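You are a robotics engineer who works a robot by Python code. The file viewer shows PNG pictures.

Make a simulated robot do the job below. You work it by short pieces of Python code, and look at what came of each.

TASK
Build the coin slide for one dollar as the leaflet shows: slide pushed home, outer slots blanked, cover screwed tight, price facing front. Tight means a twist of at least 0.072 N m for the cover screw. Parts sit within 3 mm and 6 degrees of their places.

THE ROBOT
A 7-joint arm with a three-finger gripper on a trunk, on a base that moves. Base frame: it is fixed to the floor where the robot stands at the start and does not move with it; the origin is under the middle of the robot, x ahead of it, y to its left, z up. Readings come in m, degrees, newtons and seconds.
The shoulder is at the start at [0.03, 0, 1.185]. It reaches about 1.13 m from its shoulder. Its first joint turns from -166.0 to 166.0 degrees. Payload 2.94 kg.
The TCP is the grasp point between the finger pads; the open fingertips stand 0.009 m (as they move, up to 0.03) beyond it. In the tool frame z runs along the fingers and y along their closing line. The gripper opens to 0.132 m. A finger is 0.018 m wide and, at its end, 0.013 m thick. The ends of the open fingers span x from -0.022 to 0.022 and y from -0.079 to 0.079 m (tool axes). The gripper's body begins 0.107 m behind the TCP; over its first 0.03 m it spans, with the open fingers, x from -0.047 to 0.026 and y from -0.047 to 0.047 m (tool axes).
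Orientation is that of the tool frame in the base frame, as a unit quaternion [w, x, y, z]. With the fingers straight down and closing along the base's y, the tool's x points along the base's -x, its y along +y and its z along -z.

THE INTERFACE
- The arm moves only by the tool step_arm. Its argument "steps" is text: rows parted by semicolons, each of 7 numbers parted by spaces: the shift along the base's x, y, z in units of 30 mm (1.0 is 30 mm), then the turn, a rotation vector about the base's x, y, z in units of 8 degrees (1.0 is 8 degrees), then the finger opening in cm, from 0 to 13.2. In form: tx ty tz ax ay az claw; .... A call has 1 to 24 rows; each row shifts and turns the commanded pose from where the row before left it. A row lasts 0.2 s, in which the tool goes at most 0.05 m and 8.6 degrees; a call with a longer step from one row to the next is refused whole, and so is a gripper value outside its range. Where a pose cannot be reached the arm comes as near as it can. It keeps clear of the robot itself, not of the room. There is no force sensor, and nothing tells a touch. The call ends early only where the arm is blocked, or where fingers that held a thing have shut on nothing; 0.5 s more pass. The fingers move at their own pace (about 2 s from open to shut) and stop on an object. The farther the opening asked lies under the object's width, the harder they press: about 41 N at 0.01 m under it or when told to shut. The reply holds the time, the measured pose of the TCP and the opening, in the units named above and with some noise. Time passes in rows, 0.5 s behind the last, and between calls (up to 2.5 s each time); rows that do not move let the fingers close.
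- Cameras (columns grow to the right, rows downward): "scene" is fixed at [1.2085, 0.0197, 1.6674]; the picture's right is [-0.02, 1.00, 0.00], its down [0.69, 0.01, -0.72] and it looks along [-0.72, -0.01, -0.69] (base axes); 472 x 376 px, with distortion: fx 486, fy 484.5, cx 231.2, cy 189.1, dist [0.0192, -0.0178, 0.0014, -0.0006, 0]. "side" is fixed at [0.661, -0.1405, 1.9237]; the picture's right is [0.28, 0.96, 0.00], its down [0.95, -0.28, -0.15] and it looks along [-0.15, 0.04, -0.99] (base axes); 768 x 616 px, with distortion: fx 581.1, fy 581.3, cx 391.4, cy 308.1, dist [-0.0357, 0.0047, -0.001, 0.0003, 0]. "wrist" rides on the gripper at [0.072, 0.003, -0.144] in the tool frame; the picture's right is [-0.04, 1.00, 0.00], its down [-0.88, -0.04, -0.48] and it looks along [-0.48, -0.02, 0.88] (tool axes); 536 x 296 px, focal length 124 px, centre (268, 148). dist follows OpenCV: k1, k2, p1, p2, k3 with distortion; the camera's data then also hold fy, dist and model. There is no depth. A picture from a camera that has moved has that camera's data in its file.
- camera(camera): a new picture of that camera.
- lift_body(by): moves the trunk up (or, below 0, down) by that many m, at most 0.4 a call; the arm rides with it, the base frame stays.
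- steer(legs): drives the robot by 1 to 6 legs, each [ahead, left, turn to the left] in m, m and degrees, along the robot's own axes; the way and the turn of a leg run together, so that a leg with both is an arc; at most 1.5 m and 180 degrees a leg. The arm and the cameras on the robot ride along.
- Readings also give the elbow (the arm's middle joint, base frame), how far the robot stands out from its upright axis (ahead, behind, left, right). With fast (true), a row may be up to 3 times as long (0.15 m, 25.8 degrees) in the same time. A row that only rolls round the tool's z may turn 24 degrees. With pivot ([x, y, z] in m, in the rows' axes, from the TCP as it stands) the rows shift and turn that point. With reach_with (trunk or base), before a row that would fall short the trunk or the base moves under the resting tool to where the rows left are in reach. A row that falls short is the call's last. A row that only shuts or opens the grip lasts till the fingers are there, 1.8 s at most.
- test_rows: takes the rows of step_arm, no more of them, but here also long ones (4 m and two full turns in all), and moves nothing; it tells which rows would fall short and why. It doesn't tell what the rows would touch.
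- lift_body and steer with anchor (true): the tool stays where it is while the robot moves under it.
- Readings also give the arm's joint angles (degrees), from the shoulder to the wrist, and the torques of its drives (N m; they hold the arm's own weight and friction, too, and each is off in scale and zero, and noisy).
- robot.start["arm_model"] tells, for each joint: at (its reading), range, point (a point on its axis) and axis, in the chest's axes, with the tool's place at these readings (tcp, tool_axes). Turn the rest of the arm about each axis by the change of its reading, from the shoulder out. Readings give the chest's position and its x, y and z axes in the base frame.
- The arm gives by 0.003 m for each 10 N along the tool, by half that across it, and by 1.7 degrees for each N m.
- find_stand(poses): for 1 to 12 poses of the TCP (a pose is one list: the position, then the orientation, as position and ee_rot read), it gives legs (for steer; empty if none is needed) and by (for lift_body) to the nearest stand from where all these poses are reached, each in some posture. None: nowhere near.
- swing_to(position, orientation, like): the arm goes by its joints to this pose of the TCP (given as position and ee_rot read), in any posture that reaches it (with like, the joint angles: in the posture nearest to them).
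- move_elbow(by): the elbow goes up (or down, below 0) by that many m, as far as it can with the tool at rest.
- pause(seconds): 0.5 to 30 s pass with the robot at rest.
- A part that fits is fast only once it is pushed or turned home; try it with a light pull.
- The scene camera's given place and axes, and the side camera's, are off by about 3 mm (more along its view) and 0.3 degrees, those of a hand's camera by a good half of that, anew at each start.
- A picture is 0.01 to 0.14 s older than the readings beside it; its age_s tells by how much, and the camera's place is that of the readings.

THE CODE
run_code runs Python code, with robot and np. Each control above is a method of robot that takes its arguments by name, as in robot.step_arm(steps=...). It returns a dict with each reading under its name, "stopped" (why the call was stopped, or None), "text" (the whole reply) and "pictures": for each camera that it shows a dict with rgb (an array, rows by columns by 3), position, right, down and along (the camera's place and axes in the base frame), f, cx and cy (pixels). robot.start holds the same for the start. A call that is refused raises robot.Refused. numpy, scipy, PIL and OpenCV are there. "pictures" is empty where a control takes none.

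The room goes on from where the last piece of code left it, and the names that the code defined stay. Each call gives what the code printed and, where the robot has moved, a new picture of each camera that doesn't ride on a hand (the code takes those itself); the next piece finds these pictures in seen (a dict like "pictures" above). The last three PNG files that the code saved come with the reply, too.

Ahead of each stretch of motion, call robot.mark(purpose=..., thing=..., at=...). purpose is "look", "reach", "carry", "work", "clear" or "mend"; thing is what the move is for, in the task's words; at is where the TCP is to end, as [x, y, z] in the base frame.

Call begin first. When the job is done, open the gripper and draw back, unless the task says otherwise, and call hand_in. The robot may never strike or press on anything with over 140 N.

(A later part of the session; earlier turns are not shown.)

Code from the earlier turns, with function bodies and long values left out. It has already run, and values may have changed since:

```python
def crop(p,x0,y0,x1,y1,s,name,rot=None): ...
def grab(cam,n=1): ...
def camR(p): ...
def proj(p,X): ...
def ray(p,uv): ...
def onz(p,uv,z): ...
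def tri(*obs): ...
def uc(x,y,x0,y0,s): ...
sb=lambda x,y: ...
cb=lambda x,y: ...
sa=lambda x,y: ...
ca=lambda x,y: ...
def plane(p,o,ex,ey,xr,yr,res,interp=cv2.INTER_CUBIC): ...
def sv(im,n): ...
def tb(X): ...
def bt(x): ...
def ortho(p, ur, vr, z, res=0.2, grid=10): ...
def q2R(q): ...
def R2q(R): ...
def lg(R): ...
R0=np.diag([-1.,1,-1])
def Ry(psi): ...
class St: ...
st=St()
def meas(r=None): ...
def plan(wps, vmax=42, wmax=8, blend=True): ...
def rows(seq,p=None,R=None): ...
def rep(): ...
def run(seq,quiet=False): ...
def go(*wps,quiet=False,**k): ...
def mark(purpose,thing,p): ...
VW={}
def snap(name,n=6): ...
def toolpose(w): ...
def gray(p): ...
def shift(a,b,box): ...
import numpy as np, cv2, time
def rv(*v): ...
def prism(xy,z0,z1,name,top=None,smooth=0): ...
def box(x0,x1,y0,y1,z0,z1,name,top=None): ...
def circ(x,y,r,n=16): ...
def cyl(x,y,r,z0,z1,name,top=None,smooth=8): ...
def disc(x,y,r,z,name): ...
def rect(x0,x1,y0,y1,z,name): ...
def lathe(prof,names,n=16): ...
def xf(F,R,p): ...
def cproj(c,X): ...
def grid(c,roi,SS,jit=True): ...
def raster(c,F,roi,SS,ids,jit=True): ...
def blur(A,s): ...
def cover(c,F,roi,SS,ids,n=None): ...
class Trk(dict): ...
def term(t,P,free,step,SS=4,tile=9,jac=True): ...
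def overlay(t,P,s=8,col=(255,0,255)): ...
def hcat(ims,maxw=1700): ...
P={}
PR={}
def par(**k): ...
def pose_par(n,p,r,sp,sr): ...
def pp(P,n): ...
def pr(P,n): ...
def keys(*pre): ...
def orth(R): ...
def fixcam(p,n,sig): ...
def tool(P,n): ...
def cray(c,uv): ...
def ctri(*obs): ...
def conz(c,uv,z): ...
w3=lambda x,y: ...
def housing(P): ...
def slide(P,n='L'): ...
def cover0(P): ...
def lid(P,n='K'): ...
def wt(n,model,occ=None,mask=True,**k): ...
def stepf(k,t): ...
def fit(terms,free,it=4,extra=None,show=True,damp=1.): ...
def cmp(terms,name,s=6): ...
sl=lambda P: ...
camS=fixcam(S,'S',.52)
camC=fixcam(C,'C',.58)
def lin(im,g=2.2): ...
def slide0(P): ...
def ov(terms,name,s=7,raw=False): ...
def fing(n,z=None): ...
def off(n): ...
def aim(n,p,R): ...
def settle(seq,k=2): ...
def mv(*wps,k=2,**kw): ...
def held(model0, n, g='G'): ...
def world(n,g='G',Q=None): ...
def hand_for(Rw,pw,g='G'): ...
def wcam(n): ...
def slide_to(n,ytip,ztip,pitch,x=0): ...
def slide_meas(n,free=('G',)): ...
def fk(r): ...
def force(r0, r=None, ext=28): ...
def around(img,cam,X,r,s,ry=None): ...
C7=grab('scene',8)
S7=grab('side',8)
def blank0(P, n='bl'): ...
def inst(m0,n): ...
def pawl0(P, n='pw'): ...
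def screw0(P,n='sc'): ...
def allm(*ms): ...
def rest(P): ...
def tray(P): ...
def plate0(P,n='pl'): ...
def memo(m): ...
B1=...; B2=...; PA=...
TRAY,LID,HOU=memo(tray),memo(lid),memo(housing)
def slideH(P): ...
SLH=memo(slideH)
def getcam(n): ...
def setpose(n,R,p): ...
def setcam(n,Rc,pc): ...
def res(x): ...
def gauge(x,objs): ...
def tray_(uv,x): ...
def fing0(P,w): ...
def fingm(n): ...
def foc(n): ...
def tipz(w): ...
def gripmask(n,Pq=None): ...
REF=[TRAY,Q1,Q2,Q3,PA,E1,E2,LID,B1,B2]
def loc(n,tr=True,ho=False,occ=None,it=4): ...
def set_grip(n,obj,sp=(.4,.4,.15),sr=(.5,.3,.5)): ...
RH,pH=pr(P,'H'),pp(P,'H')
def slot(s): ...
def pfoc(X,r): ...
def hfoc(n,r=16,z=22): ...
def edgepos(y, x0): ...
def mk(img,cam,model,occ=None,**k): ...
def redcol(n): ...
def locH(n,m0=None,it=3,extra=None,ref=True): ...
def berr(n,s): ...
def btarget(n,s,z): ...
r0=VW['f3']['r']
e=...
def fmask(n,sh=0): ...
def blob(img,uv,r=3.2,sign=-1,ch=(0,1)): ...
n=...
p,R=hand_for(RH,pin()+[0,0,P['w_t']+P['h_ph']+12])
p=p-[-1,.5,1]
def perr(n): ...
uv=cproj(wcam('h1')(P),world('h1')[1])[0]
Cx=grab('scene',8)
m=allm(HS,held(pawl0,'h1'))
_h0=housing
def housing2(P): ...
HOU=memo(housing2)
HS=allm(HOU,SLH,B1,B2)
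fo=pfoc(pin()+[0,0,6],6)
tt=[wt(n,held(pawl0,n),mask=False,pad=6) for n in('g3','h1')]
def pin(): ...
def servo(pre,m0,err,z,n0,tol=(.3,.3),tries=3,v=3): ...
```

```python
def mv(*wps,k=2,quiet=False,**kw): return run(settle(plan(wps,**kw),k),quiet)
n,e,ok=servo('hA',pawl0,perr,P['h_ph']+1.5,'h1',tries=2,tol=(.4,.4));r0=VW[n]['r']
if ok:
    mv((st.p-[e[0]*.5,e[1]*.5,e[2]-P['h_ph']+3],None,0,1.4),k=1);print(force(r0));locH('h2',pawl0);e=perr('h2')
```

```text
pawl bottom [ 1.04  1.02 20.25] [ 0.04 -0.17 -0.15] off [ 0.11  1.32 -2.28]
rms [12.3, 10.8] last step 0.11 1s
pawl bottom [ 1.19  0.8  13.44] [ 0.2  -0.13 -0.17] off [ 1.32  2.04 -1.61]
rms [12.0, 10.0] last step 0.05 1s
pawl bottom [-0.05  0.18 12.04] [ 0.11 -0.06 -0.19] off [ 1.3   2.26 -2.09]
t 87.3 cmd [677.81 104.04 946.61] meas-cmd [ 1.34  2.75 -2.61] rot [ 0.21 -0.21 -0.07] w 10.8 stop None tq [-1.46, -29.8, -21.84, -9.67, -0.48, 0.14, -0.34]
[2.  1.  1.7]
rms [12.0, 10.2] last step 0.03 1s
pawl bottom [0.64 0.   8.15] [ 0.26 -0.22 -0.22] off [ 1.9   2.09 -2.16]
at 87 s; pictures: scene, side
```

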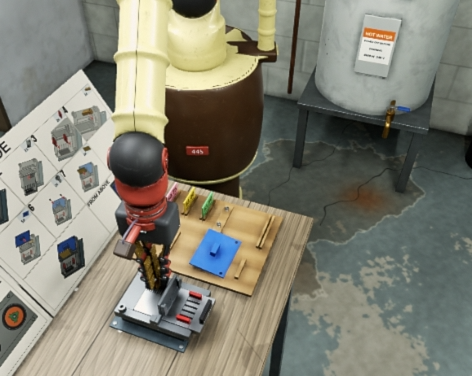

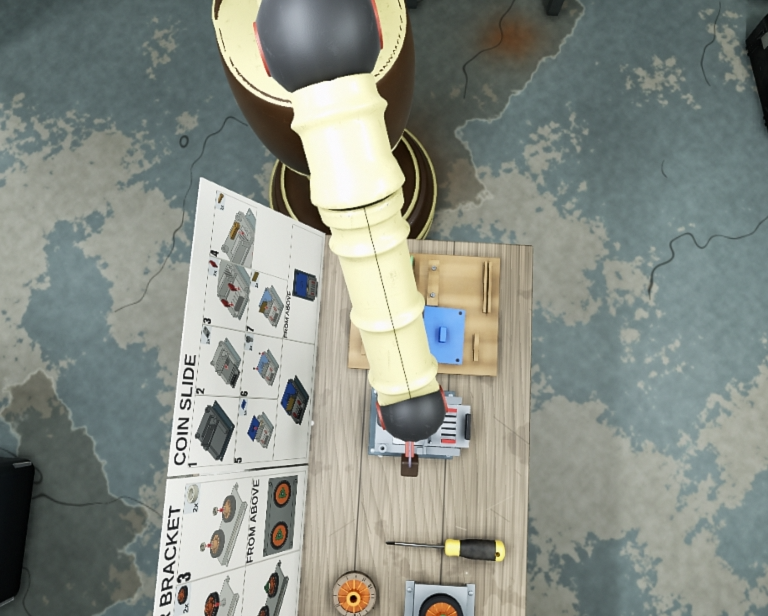

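```python
mv((st.p+[.8,.2,-3],None,0,2),(st.p+[.8,.2,-10.5],None,0,2),k=1);print(force(r0));locH('h3',pawl0);e=perr('h3')
tt=[wt(n,held(pawl0,n),mask=False,pad=16) for n in('h2','h3')]
for t in tt:t['raw']=lin(t['raw'],.7)
ov(tt,'b.png',9,raw=True)
```

```text
t 88.7 cmd [678.61 104.24 936.11] meas-cmd [0.57 2.45 1.39] rot [ 0.02  0.1  -0.08] w 10.8 stop None tq [-1.11, -26.62, -20.09, -9.28, -0.19, -0.45, -0.21]
[ 0.3 -0.5  6.7]
rms [13.3, 9.8] last step 0.02 1s
pawl bottom [0.7  0.1  1.18] [ 0.15 -0.   -0.15] off [1.27 2.06 1.31]
at 89 s; pictures: scene, side, b.png
```

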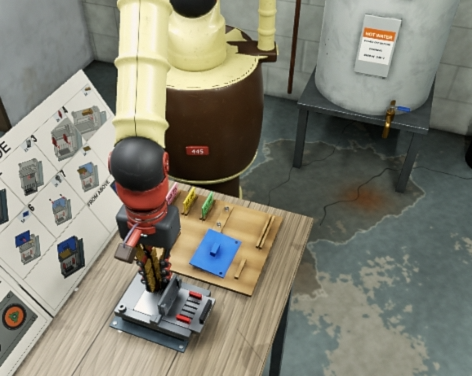

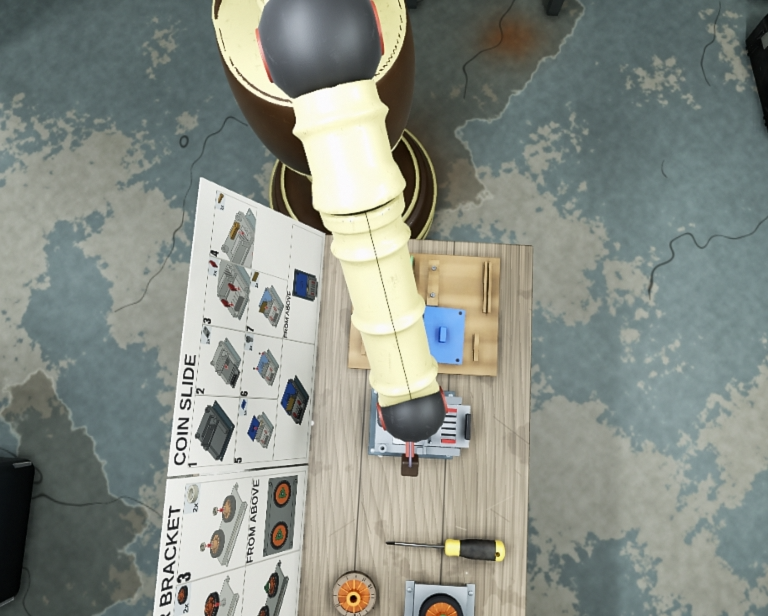

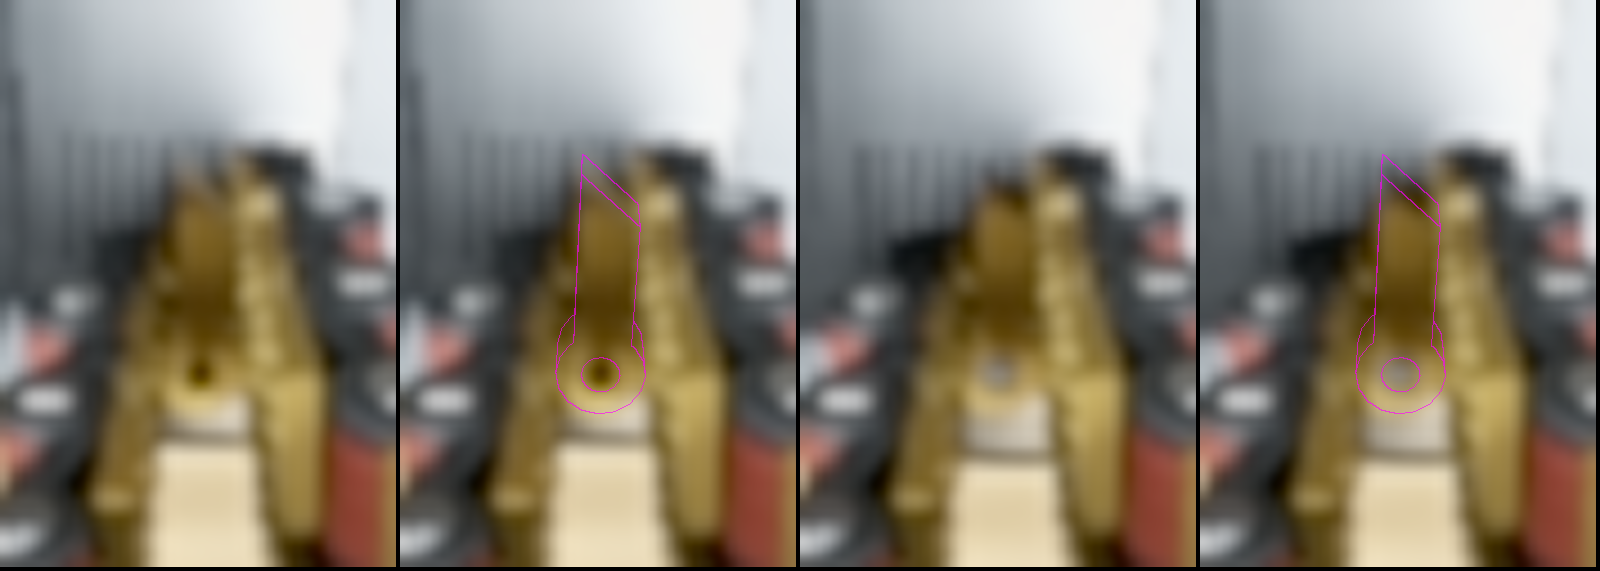

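```python
p0=st.p+[0,0,2.6]
mark('clear','pawl',p0+[0,0,50])
run([(p0,st.R,0),(p0,st.R,0),(p0,st.R,15)],quiet=True)
go((p0+[0,-.3,14],None,15,5),(p0+[-5,-4,50],Ry(184),15,18),quiet=True,blend=False)
RK,pK=pr(P,'K'),pp(P,'K');kc=(P['k_k0']+P['k_k1'])/2
mark('reach','cover',pK+RK@[0,kc,27.5])
p,R=aim('h1',pK+RK@[0,kc,48],RK@R0)
mv((p+[12,0,38],R,24,36),(p,R,24,18),k=3);loc('i1',ho=False)
Cx=grab('scene',8);Sx=grab('side',8);C8,S8=Cx,Sx
setpose('A',RH,pin()+[0,0,P['w_t']+.5])
for a in('x','y','z'):PR['A_'+a]=(P['A_'+a],1)
PR['A_rz']=(0,4);HS=allm(HOU,SLH,B1,B2,PA)
tt=[mk(Sx,camS,HS,wt=.5),mk(Cx,camC,HS),wt('i1',HS)];fit(tt,keys('A'),4);ov(tt,'a.png',7);print(RH.T@(pp(P,'A')-pin()),P['A_rz']-P['H_rz'])
R,p=tool(P,'i1');print(RK.T@(p-pK),lg(RK.T@R@R0));crop(VW['i1'],0,0,536,230,3,'b.png')
```

```text
t 93.5 cmd [548.75 169.46 929.99] meas-cmd [ 0.71  3.24 -1.49] rot [-0.07 -0.16 -0.29] w 23.7 stop None tq [-0.29, -26.05, -22.71, -10.35, -0.47, -0.27, -0.43]
rms [7.7] last step 0.08 1s
i1 tcp [550.17 171.93 929.65] off [ 1.41  2.46 -0.34] [-0.08 -0.3  -0.18] vs reading [ 0.26 -0.28  0.8 ]
rms [16.4, 15.4, 14.3] last step 0.34 2s
A_x=664.81(0.07) A_rx=-0.25(0.26) A_y=106.91(0.13) A_ry=0.23(0.27) A_z=920.46(0.23) A_rz=-0.59(0.38)
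[-0.0393  0.2159 11.4139] -0.34372454125516316
[-1.2658 31.0726 50.0863] [ 0.1213  0.1307 -0.0543]
at 94 s; pictures: scene, side, a.png, b.png
```

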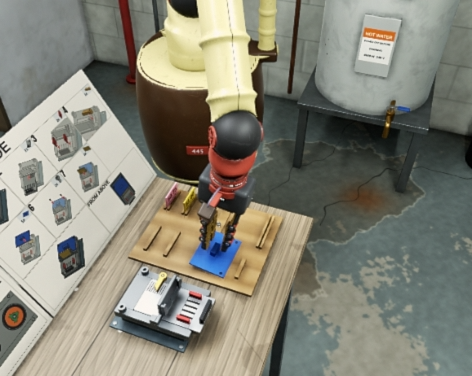

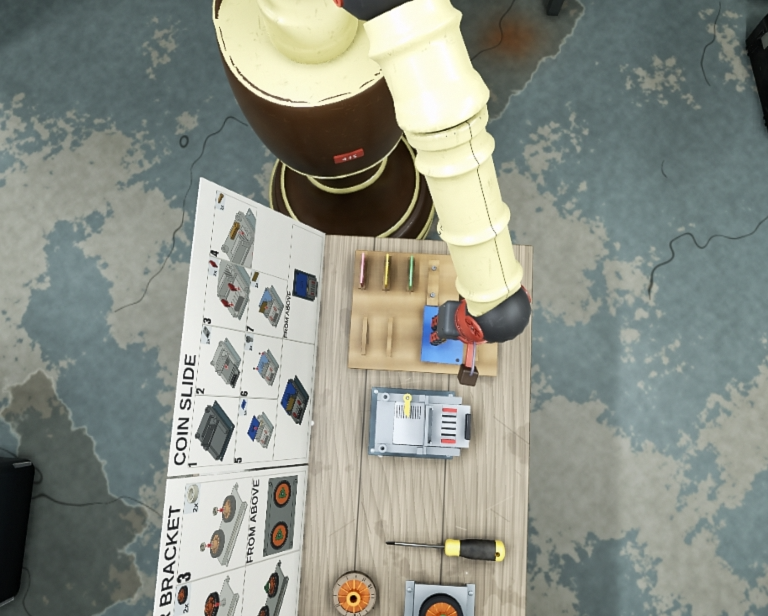

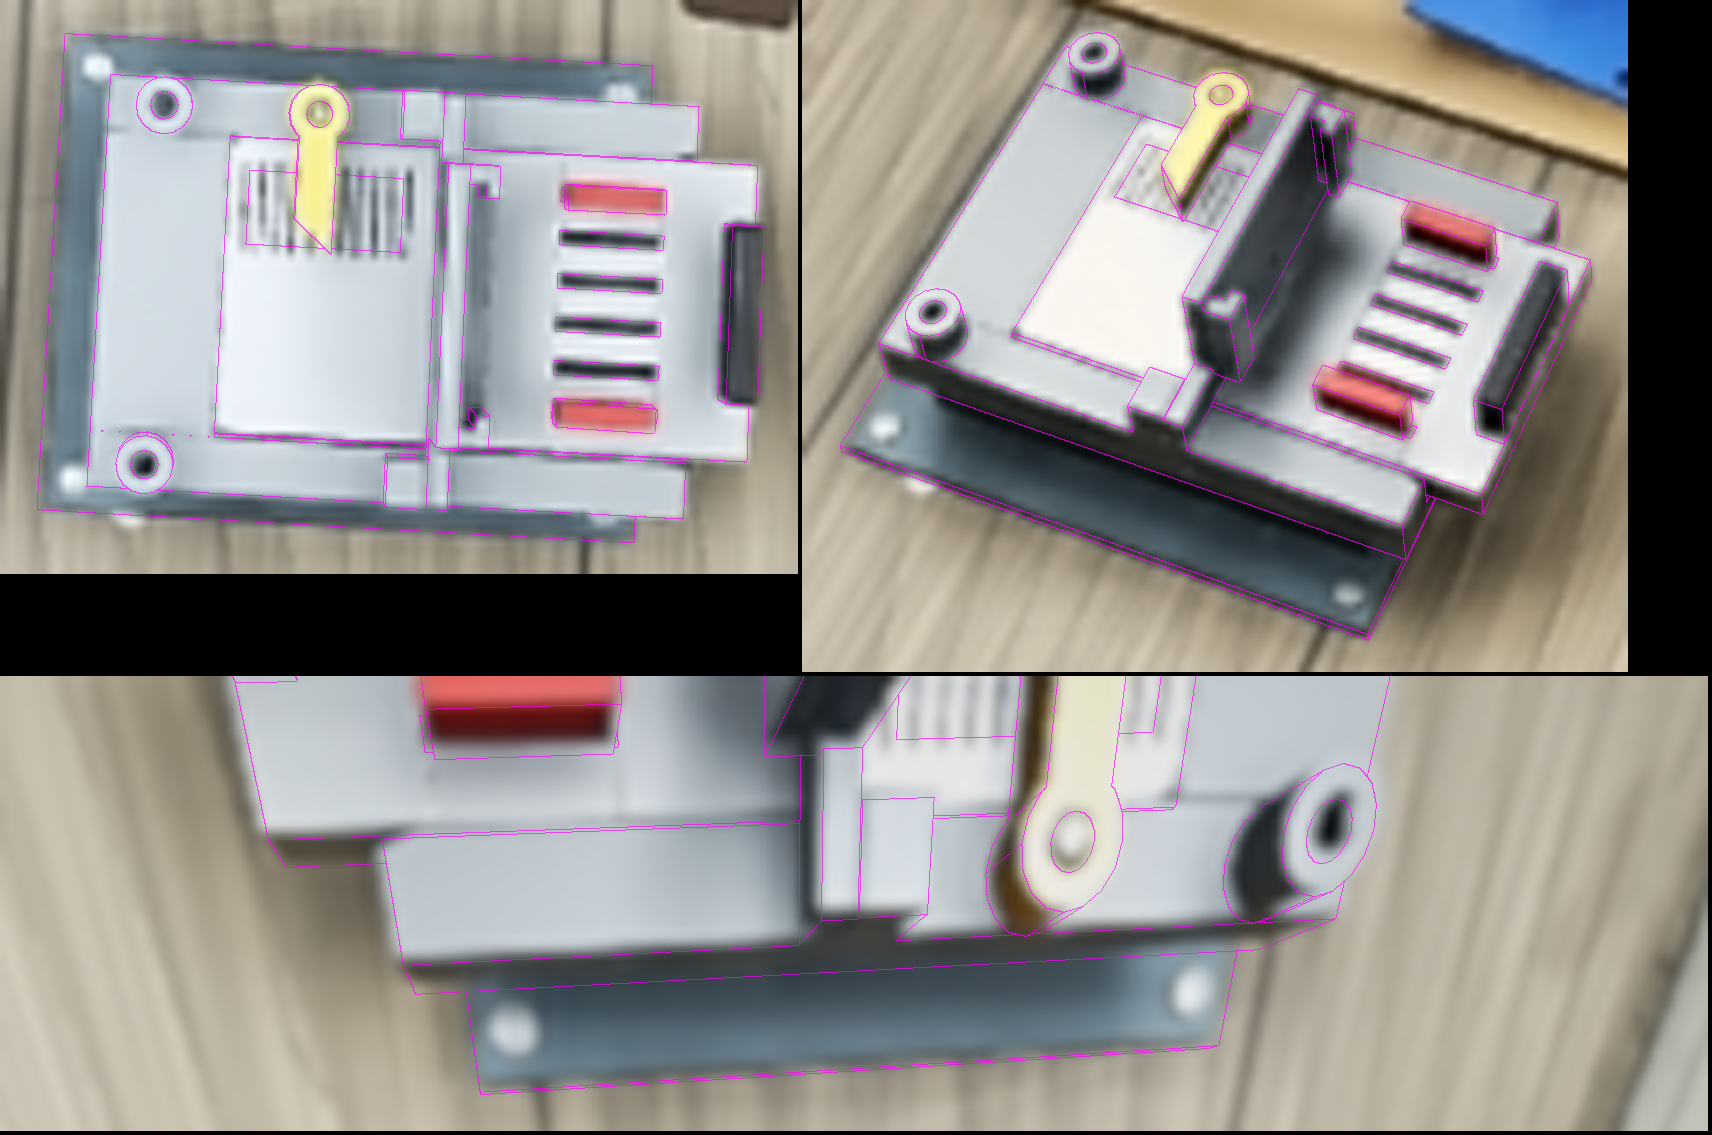

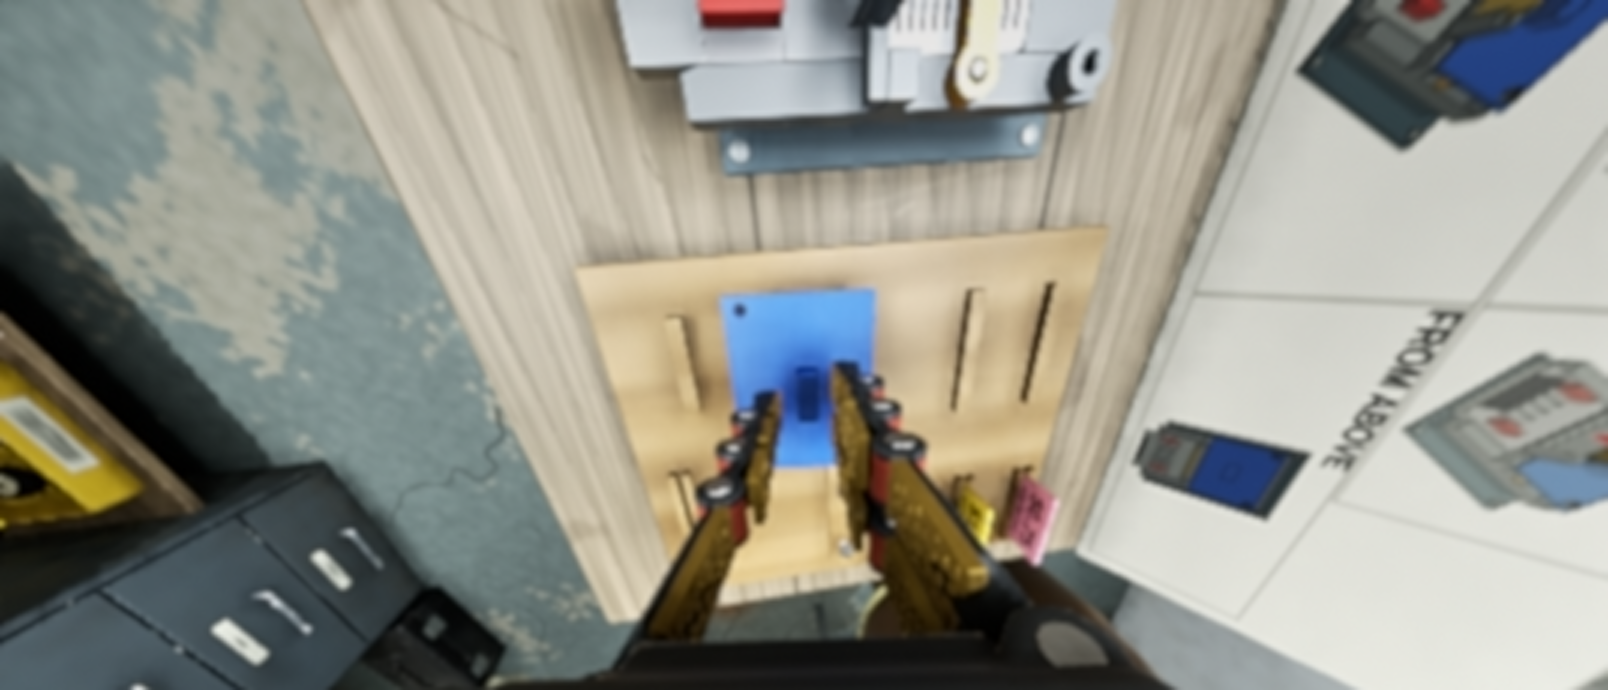

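```python
p,R=aim('i1',pK+RK@[0,kc,27.8],RK@R0)
s=settle(plan([(p,R,24,8)]),1);run(s+[(p,R,0)]*2);REF.remove(LID);loc('i2',occ=[('!c',v) for _,v in LID(P)],ho=True)
set_grip('i2','K',sp=(1,1,1),sr=(1,1,1));assert 9<VW['i2']['w']<13
fit([wt('i2',held(cover0,'i2'),dil=3)],keys('G'),4)
def cseat(): return pH+RH@[0,0,P['h_bh']+P['k_t']]
p,R=aim('hA1',*hand_for(RH,cseat()+RH@[0,-4,6]));print(p)
mark('carry','cover',p+[0,4,-6])
mv((st.p+[0,2,16],None,0,8),((560,165,975),Ry(160),0),((620,110,1000),Ry(70),0),(p+[-10,-12,42],Ry(5),0),(p+[0,-6,22],R,0,16),(p,R,0,9),k=3)
def cerr(n):
    Rw,pw=world(n);e=RH.T@(pw-cseat());print('cover',e.round(2),lg(Rw@RH.T).round(2),'off',off(n)[0].round(2));return e
def cmeas(n,fr=('G',)):
    snap(n,8);wcam(n);Cx=grab('scene',6);m=allm(HS,held(cover0,n))
    t=[wt(n,m,dil=3,wt=.3),mk(Cx,camC,m,gripmask(n),wt=.3),wt(n,allm(*REF),SS=3,wt=.1)]
    fit(t,keys(n,*fr),4);ov(t[:2],'a.png',8);return cerr(n)
cmeas('i3')
```

```text
t 95.8 cmd [547.31 165.6  908.03] meas-cmd [-0.49  4.06 -2.13] rot [-0.08 -0.27 -0.22] w 11.9 stop None tq [-1.01, -26.62, -22.02, -9.68, -0.56, -0.34, -0.25]
rms [7.3, 10.0] last step 0.03 2s
i2 tcp [547.17 167.71 906.81] off [-0.14  2.11 -1.22] [-0.18 -0.29 -0.29] vs reading [ 0.18 -0.82  0.42]
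grip [ -1.4898 -32.3053 -26.8137] [-0.0983  0.0169  0.1033]
rms [6.5] last step 0.13 0s
G_x=-1.49(0.08) G_rx=-0.02(0.52) G_y=-32.58(0.10) G_ry=0.41(0.30) G_z=-26.76(0.31) G_rz=-0.30(0.14)
[707.4622  95.0224 958.4013]
t 102.8 cmd [707.46  95.02 958.4 ] meas-cmd [-0.08  1.27 -2.4 ] rot [ 0.34 -0.37  0.07] w 11.9 stop None tq [-1.61, -31.47, -24.92, -12.32, -0.3, -0.37, -0.41]
rms [13.3, 13.1, 6.7] last step 0.10 4s
G_x=-1.48(0.14) G_rx=0.01(0.45) G_y=-32.25(0.13) G_ry=0.24(0.42) G_z=-26.78(0.32) G_rz=0.19(0.16) i3_x=-0.81(0.08) i3_rx=0.04(0.05) i3_y=0.52(0.09) i3_ry=0.02(0.04) i3_z=-0.56(0.14) i3_rz=0.05(0.03)
cover [-1.51 -2.85  5.76] [ 0.32 -0.35  0.77] off [-0.44  2.95 -2.14]
at 103 s; pictures: scene, side, a.png
```

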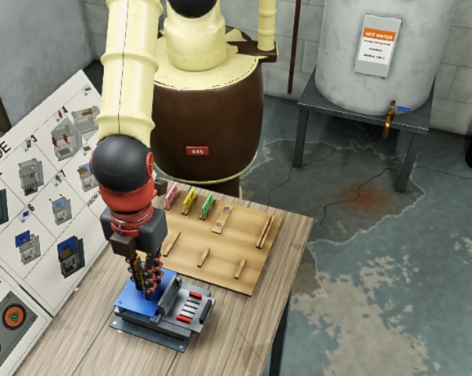

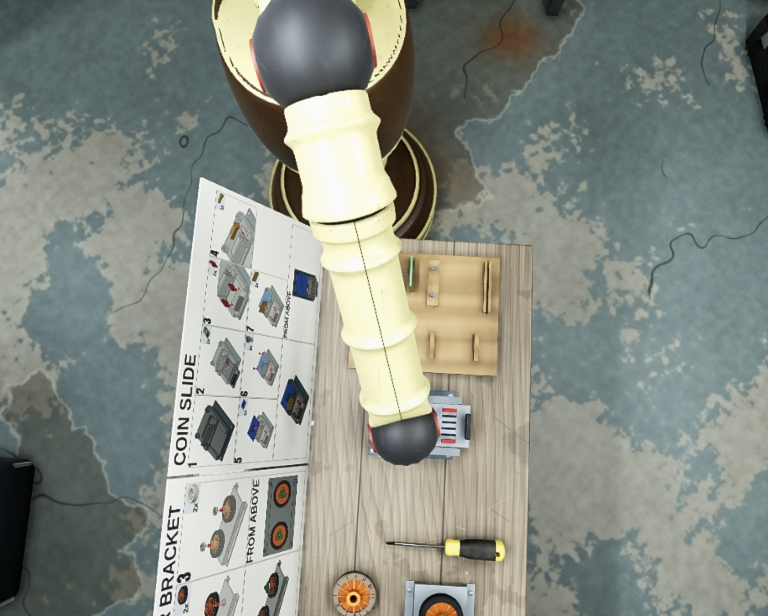

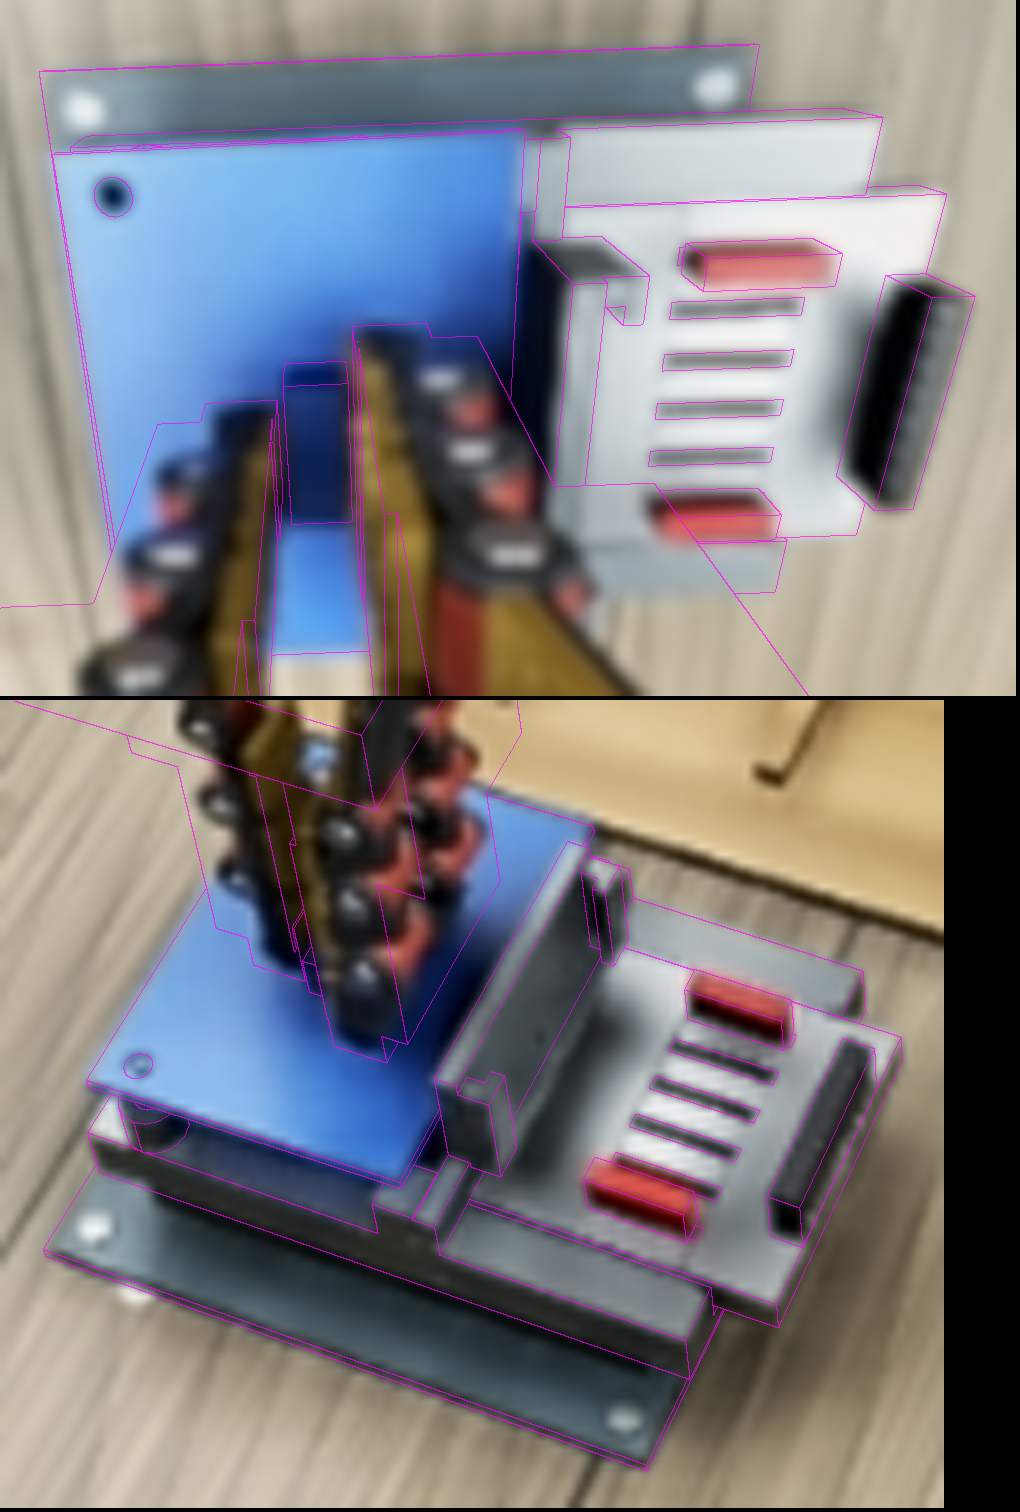

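```python
par(G_rz=(0,.15),G_rx=(0,.2),G_ry=(.2,.2),G_z=(-26.8,.2),G_x=(-1.49,.1),G_y=(-32.35,.12))
p,R=aim('i3',*hand_for(RH,cseat()+RH@[0,0,2]))
mv((p,R,0,2),k=2);e=cmeas('i4');n='i4'
if max(abs(e[0]),abs(e[1]))>.35:
    mv((st.p-RH@[e[0],e[1],e[2]-1.2],None,0,2),k=2);e=cmeas('i5');n='i5'
```

```text
t 103.9 cmd [709.5   98.1  954.48] meas-cmd [ 0.97  3.61 -3.08] rot [ 0.54 -0.08  0.19] w 11.9 stop None tq [-0.69, -32.3, -24.88, -11.82, -0.23, -0.57, -0.34]
rms [12.0, 13.7, 6.8] last step 0.05 4s
G_x=-1.54(0.07) G_rx=0.04(0.17) G_y=-32.30(0.09) G_ry=0.15(0.17) G_z=-26.84(0.16) G_rz=0.04(0.10) i4_x=-0.67(0.06) i4_rx=-0.06(0.05) i4_y=-0.26(0.08) i4_ry=0.07(0.03) i4_z=-0.16(0.10) i4_rz=0.08(0.03)
cover [0.63 0.99 1.44] [0.15 0.13 0.21] off [ 0.23  3.84 -2.6 ]
t 104.7 cmd [708.86  97.11 954.23] meas-cmd [-0.39  3.05 -2.63] rot [0.04 0.18 0.19] w 11.9 stop None tq [-1.75, -31.29, -24.76, -12.05, -0.32, -0.45, -0.32]
rms [11.8, 13.4, 6.1] last step 0.07 4s
G_x=-1.47(0.08) G_rx=-0.06(0.18) G_y=-32.26(0.09) G_ry=0.28(0.18) G_z=-26.87(0.16) G_rz=0.12(0.10) i5_x=-0.53(0.06) i5_rx=0.02(0.05) i5_y=-0.35(0.09) i5_ry=-0.07(0.04) i5_z=0.36(0.11) i5_rz=0.01(0.03)
cover [-0.64 -0.97  2.11] [-0.42  0.39  0.14] off [-0.33  3.05 -1.94]
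at 105 s; pictures: scene, side, a.png
```

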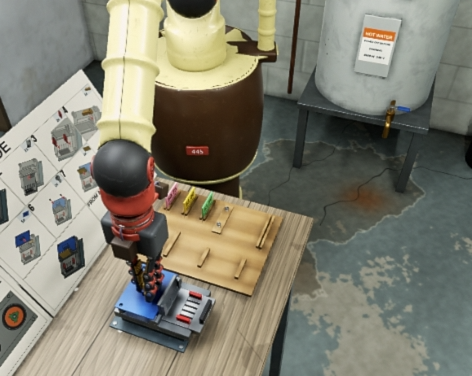

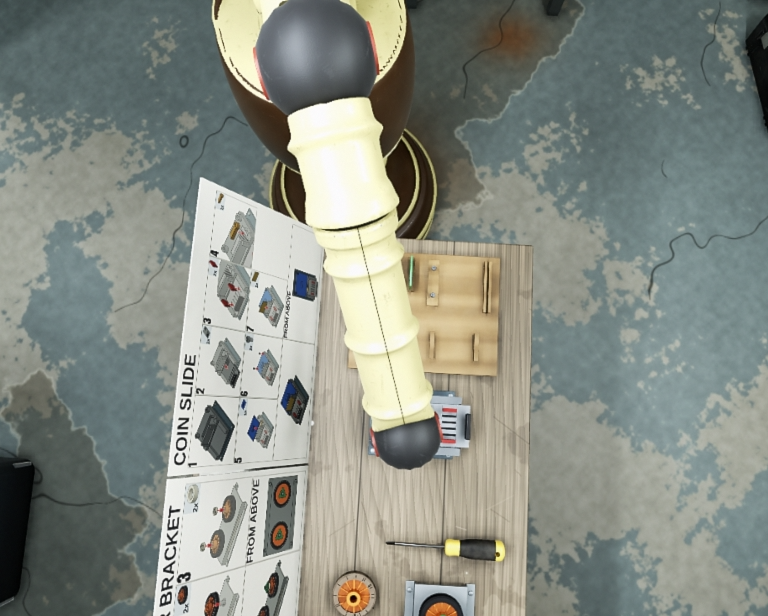

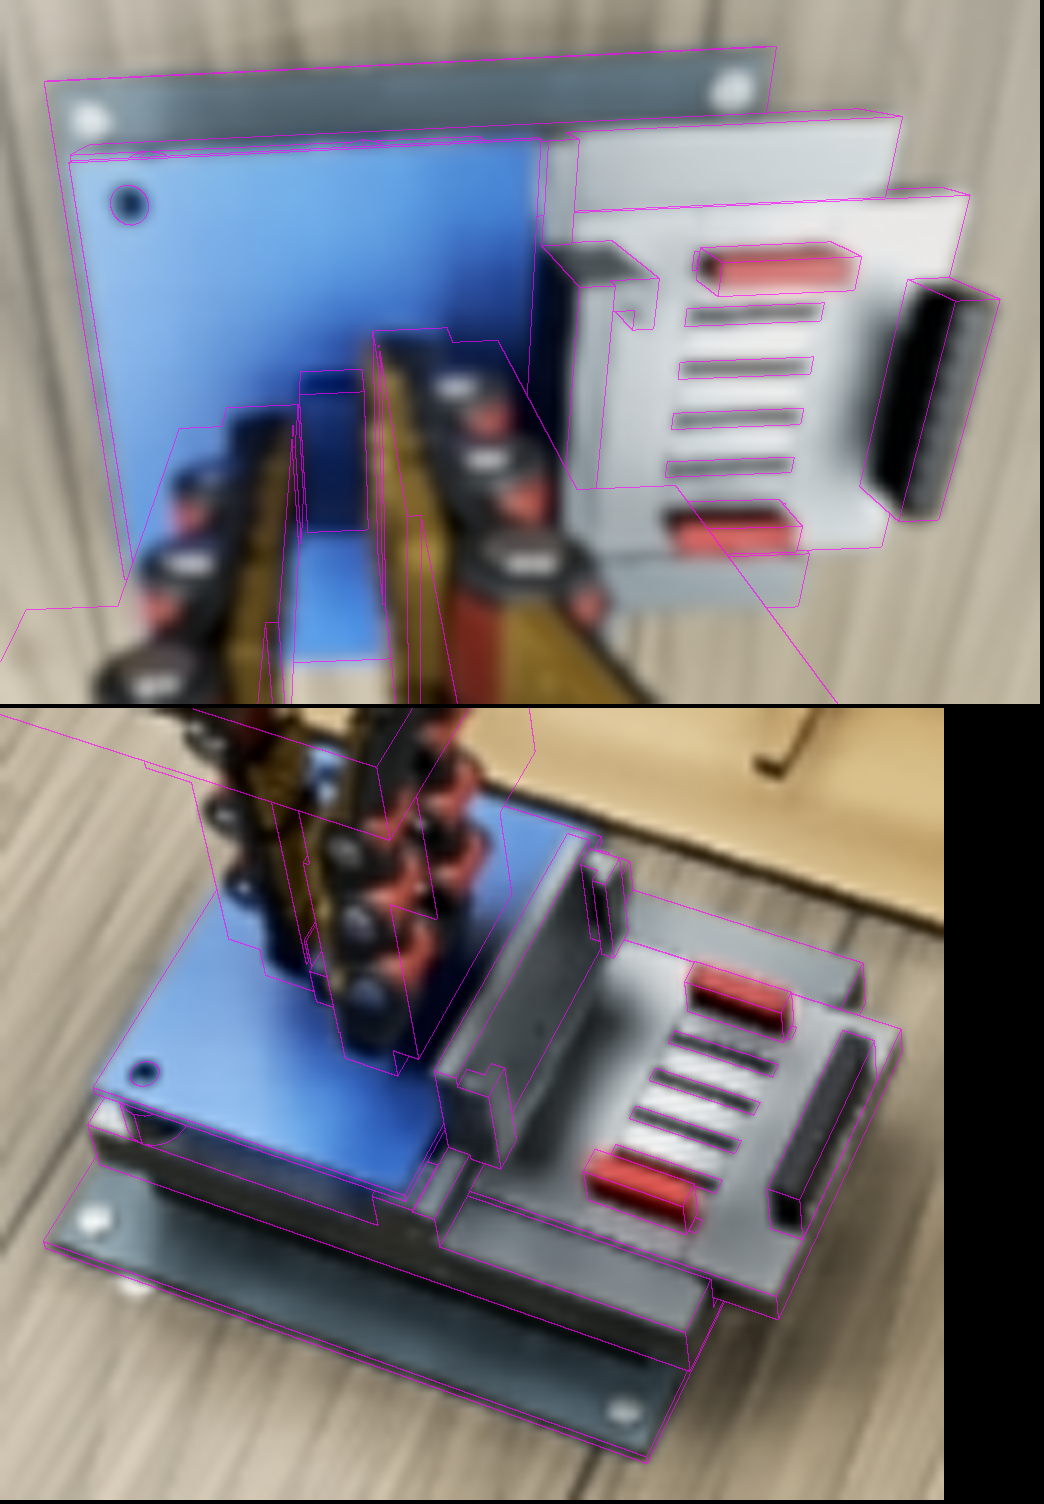

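```python
r0=VW['i5']['r']
mv((st.p+[.3,.5,-1],None,0,1.2),(st.p+[.3,.5,-3.3],None,0,1.2),k=2,blend=False);print(force(r0));e=cmeas('i6')
```

```text
t 105.8 cmd [709.16  97.61 950.93] meas-cmd [0.81 3.39 0.47] rot [-0.02 -0.17  0.19] w 11.9 stop None tq [-0.74, -29.84, -22.15, -10.22, -0.36, -0.95, -0.28]
[-1.7 -0.   4.9]
rms [11.9, 14.0, 6.7] last step 0.14 4s
G_x=-1.51(0.07) G_rx=-0.01(0.18) G_y=-32.28(0.09) G_ry=0.21(0.17) G_z=-26.82(0.16) G_rz=0.05(0.10) i6_x=-1.20(0.06) i6_rx=-0.06(0.05) i6_y=-0.54(0.08) i6_ry=-0.06(0.04) i6_z=-0.25(0.10) i6_rz=0.10(0.03)
cover [ 0.54 -0.64  0.79] [-0.51  0.04  0.14] off [ 0.41  2.97 -0.07]
at 106 s; pictures: scene, side, a.png
```

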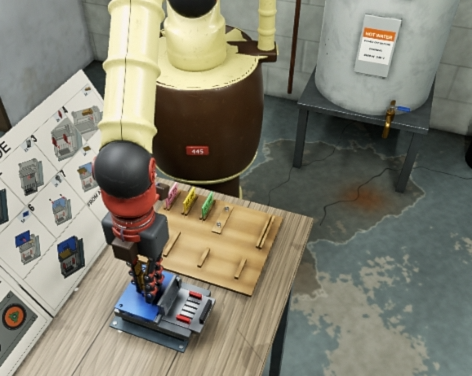

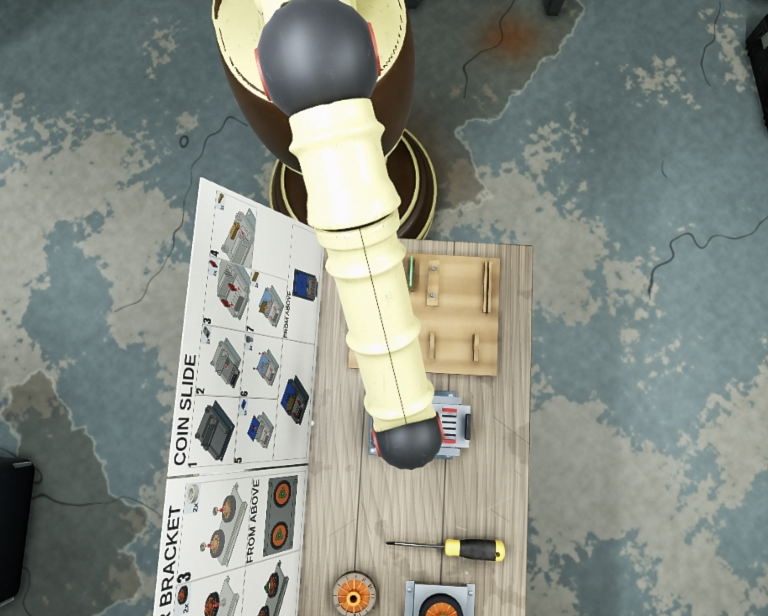

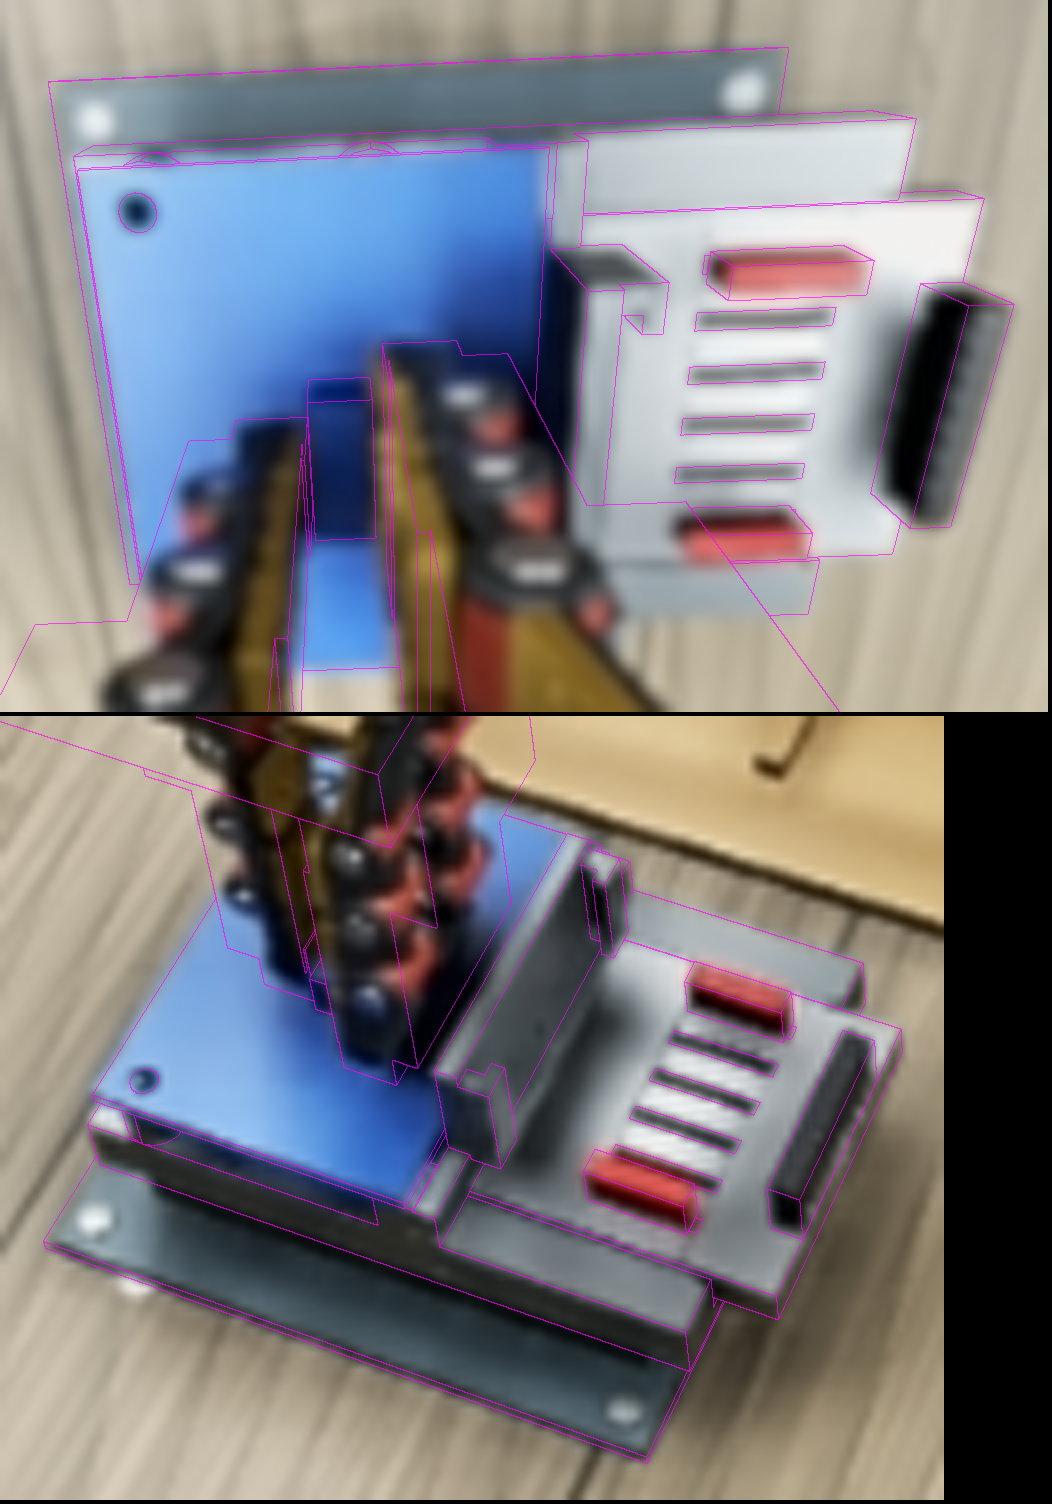

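```python
mv((st.p+[-.6,.6,1.4],rv(.3,0,-.1)@st.R,0,.8),k=2);print(force(r0));e=cmeas('i7')
```

```text
t 106.9 cmd [708.56  98.21 952.33] meas-cmd [ 1.13  2.69 -2.43] rot [ 0.04 -0.23  0.18] w 11.9 stop None tq [-1.88, -31.21, -23.77, -11.51, -0.08, -0.45, -0.36]
[ 0.3 -0.8  1. ]
rms [12.1, 13.8, 6.3] last step 0.11 4s
G_x=-1.50(0.07) G_rx=-0.02(0.18) G_y=-32.29(0.09) G_ry=0.17(0.17) G_z=-26.78(0.16) G_rz=0.06(0.10) i7_x=-0.91(0.06) i7_rx=-0.02(0.05) i7_y=0.68(0.08) i7_ry=0.04(0.04) i7_z=0.32(0.11) i7_rz=0.13(0.03)
cover [0.54 0.13 0.58] [ 0.03 -0.05  0.2 ] off [ 0.96  2.88 -1.41]
at 107 s; pictures: scene, side, a.png
```

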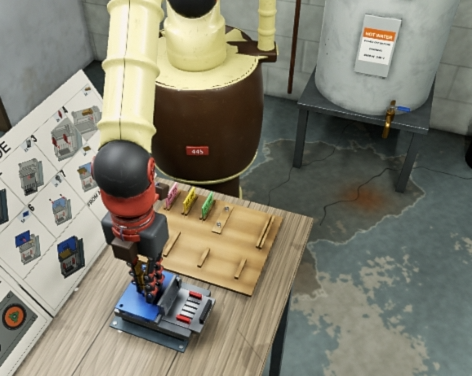

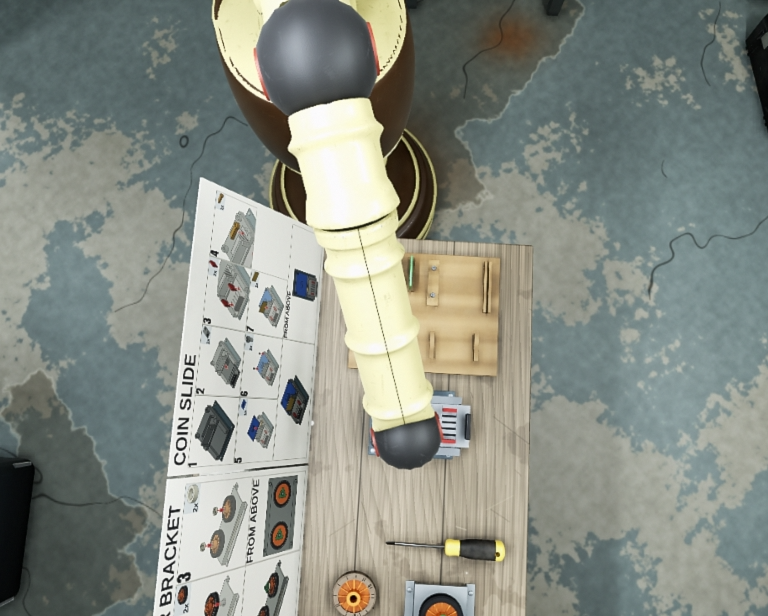

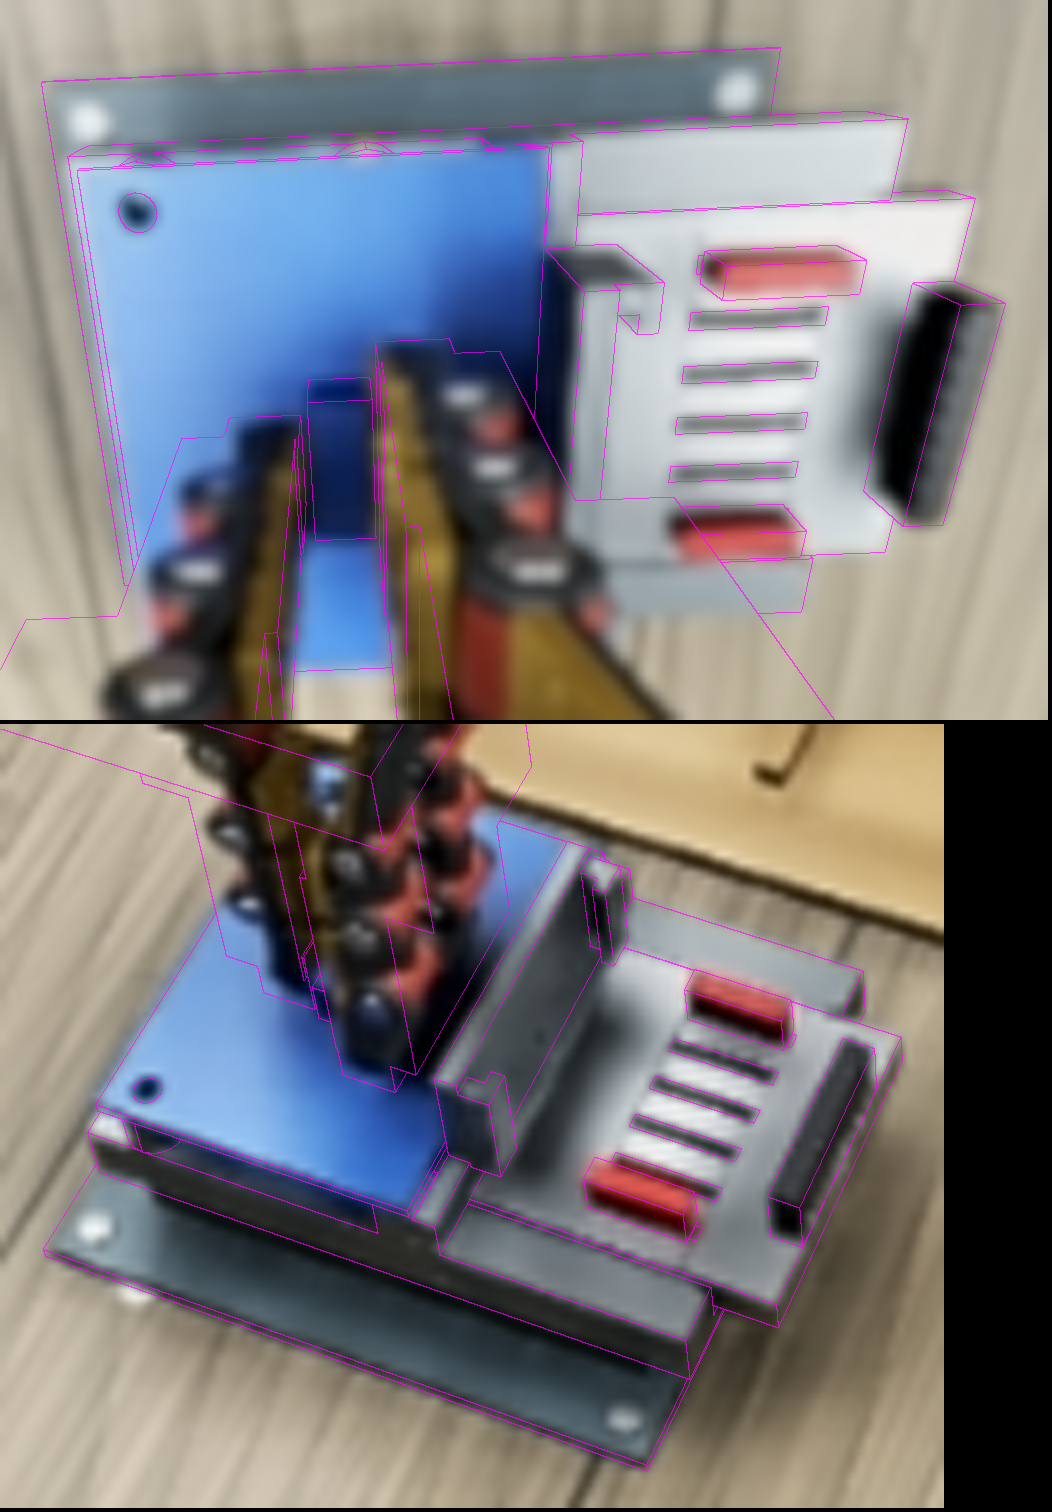

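```python
mv((st.p+[-.5,0,.1],rv(0,0,-.1)@st.R,0,.3),k=2);print(force(r0));e=cmeas('i8')
```

```text
t 107.8 cmd [708.06  98.21 952.43] meas-cmd [ 1.61  4.27 -1.73] rot [ 0.04 -0.23  0.28] w 11.9 stop None tq [-1.69, -30.86, -24.06, -12.28, 0.04, -0.46, -0.49]
[ 0.3 -1.2  0.6]
rms [11.9, 13.9, 6.4] last step 0.04 4s
G_x=-1.52(0.08) G_rx=-0.01(0.18) G_y=-32.35(0.09) G_ry=0.18(0.18) G_z=-26.80(0.16) G_rz=0.06(0.10) i8_x=-0.68(0.06) i8_rx=-0.01(0.05) i8_y=-0.16(0.08) i8_ry=0.03(0.04) i8_z=0.32(0.11) i8_rz=0.00(0.03)
cover [-0.38  0.9   0.65] [0.02 0.07 0.14] off [ 0.64  3.73 -1.43]
at 108 s; pictures: scene, side, a.png
```

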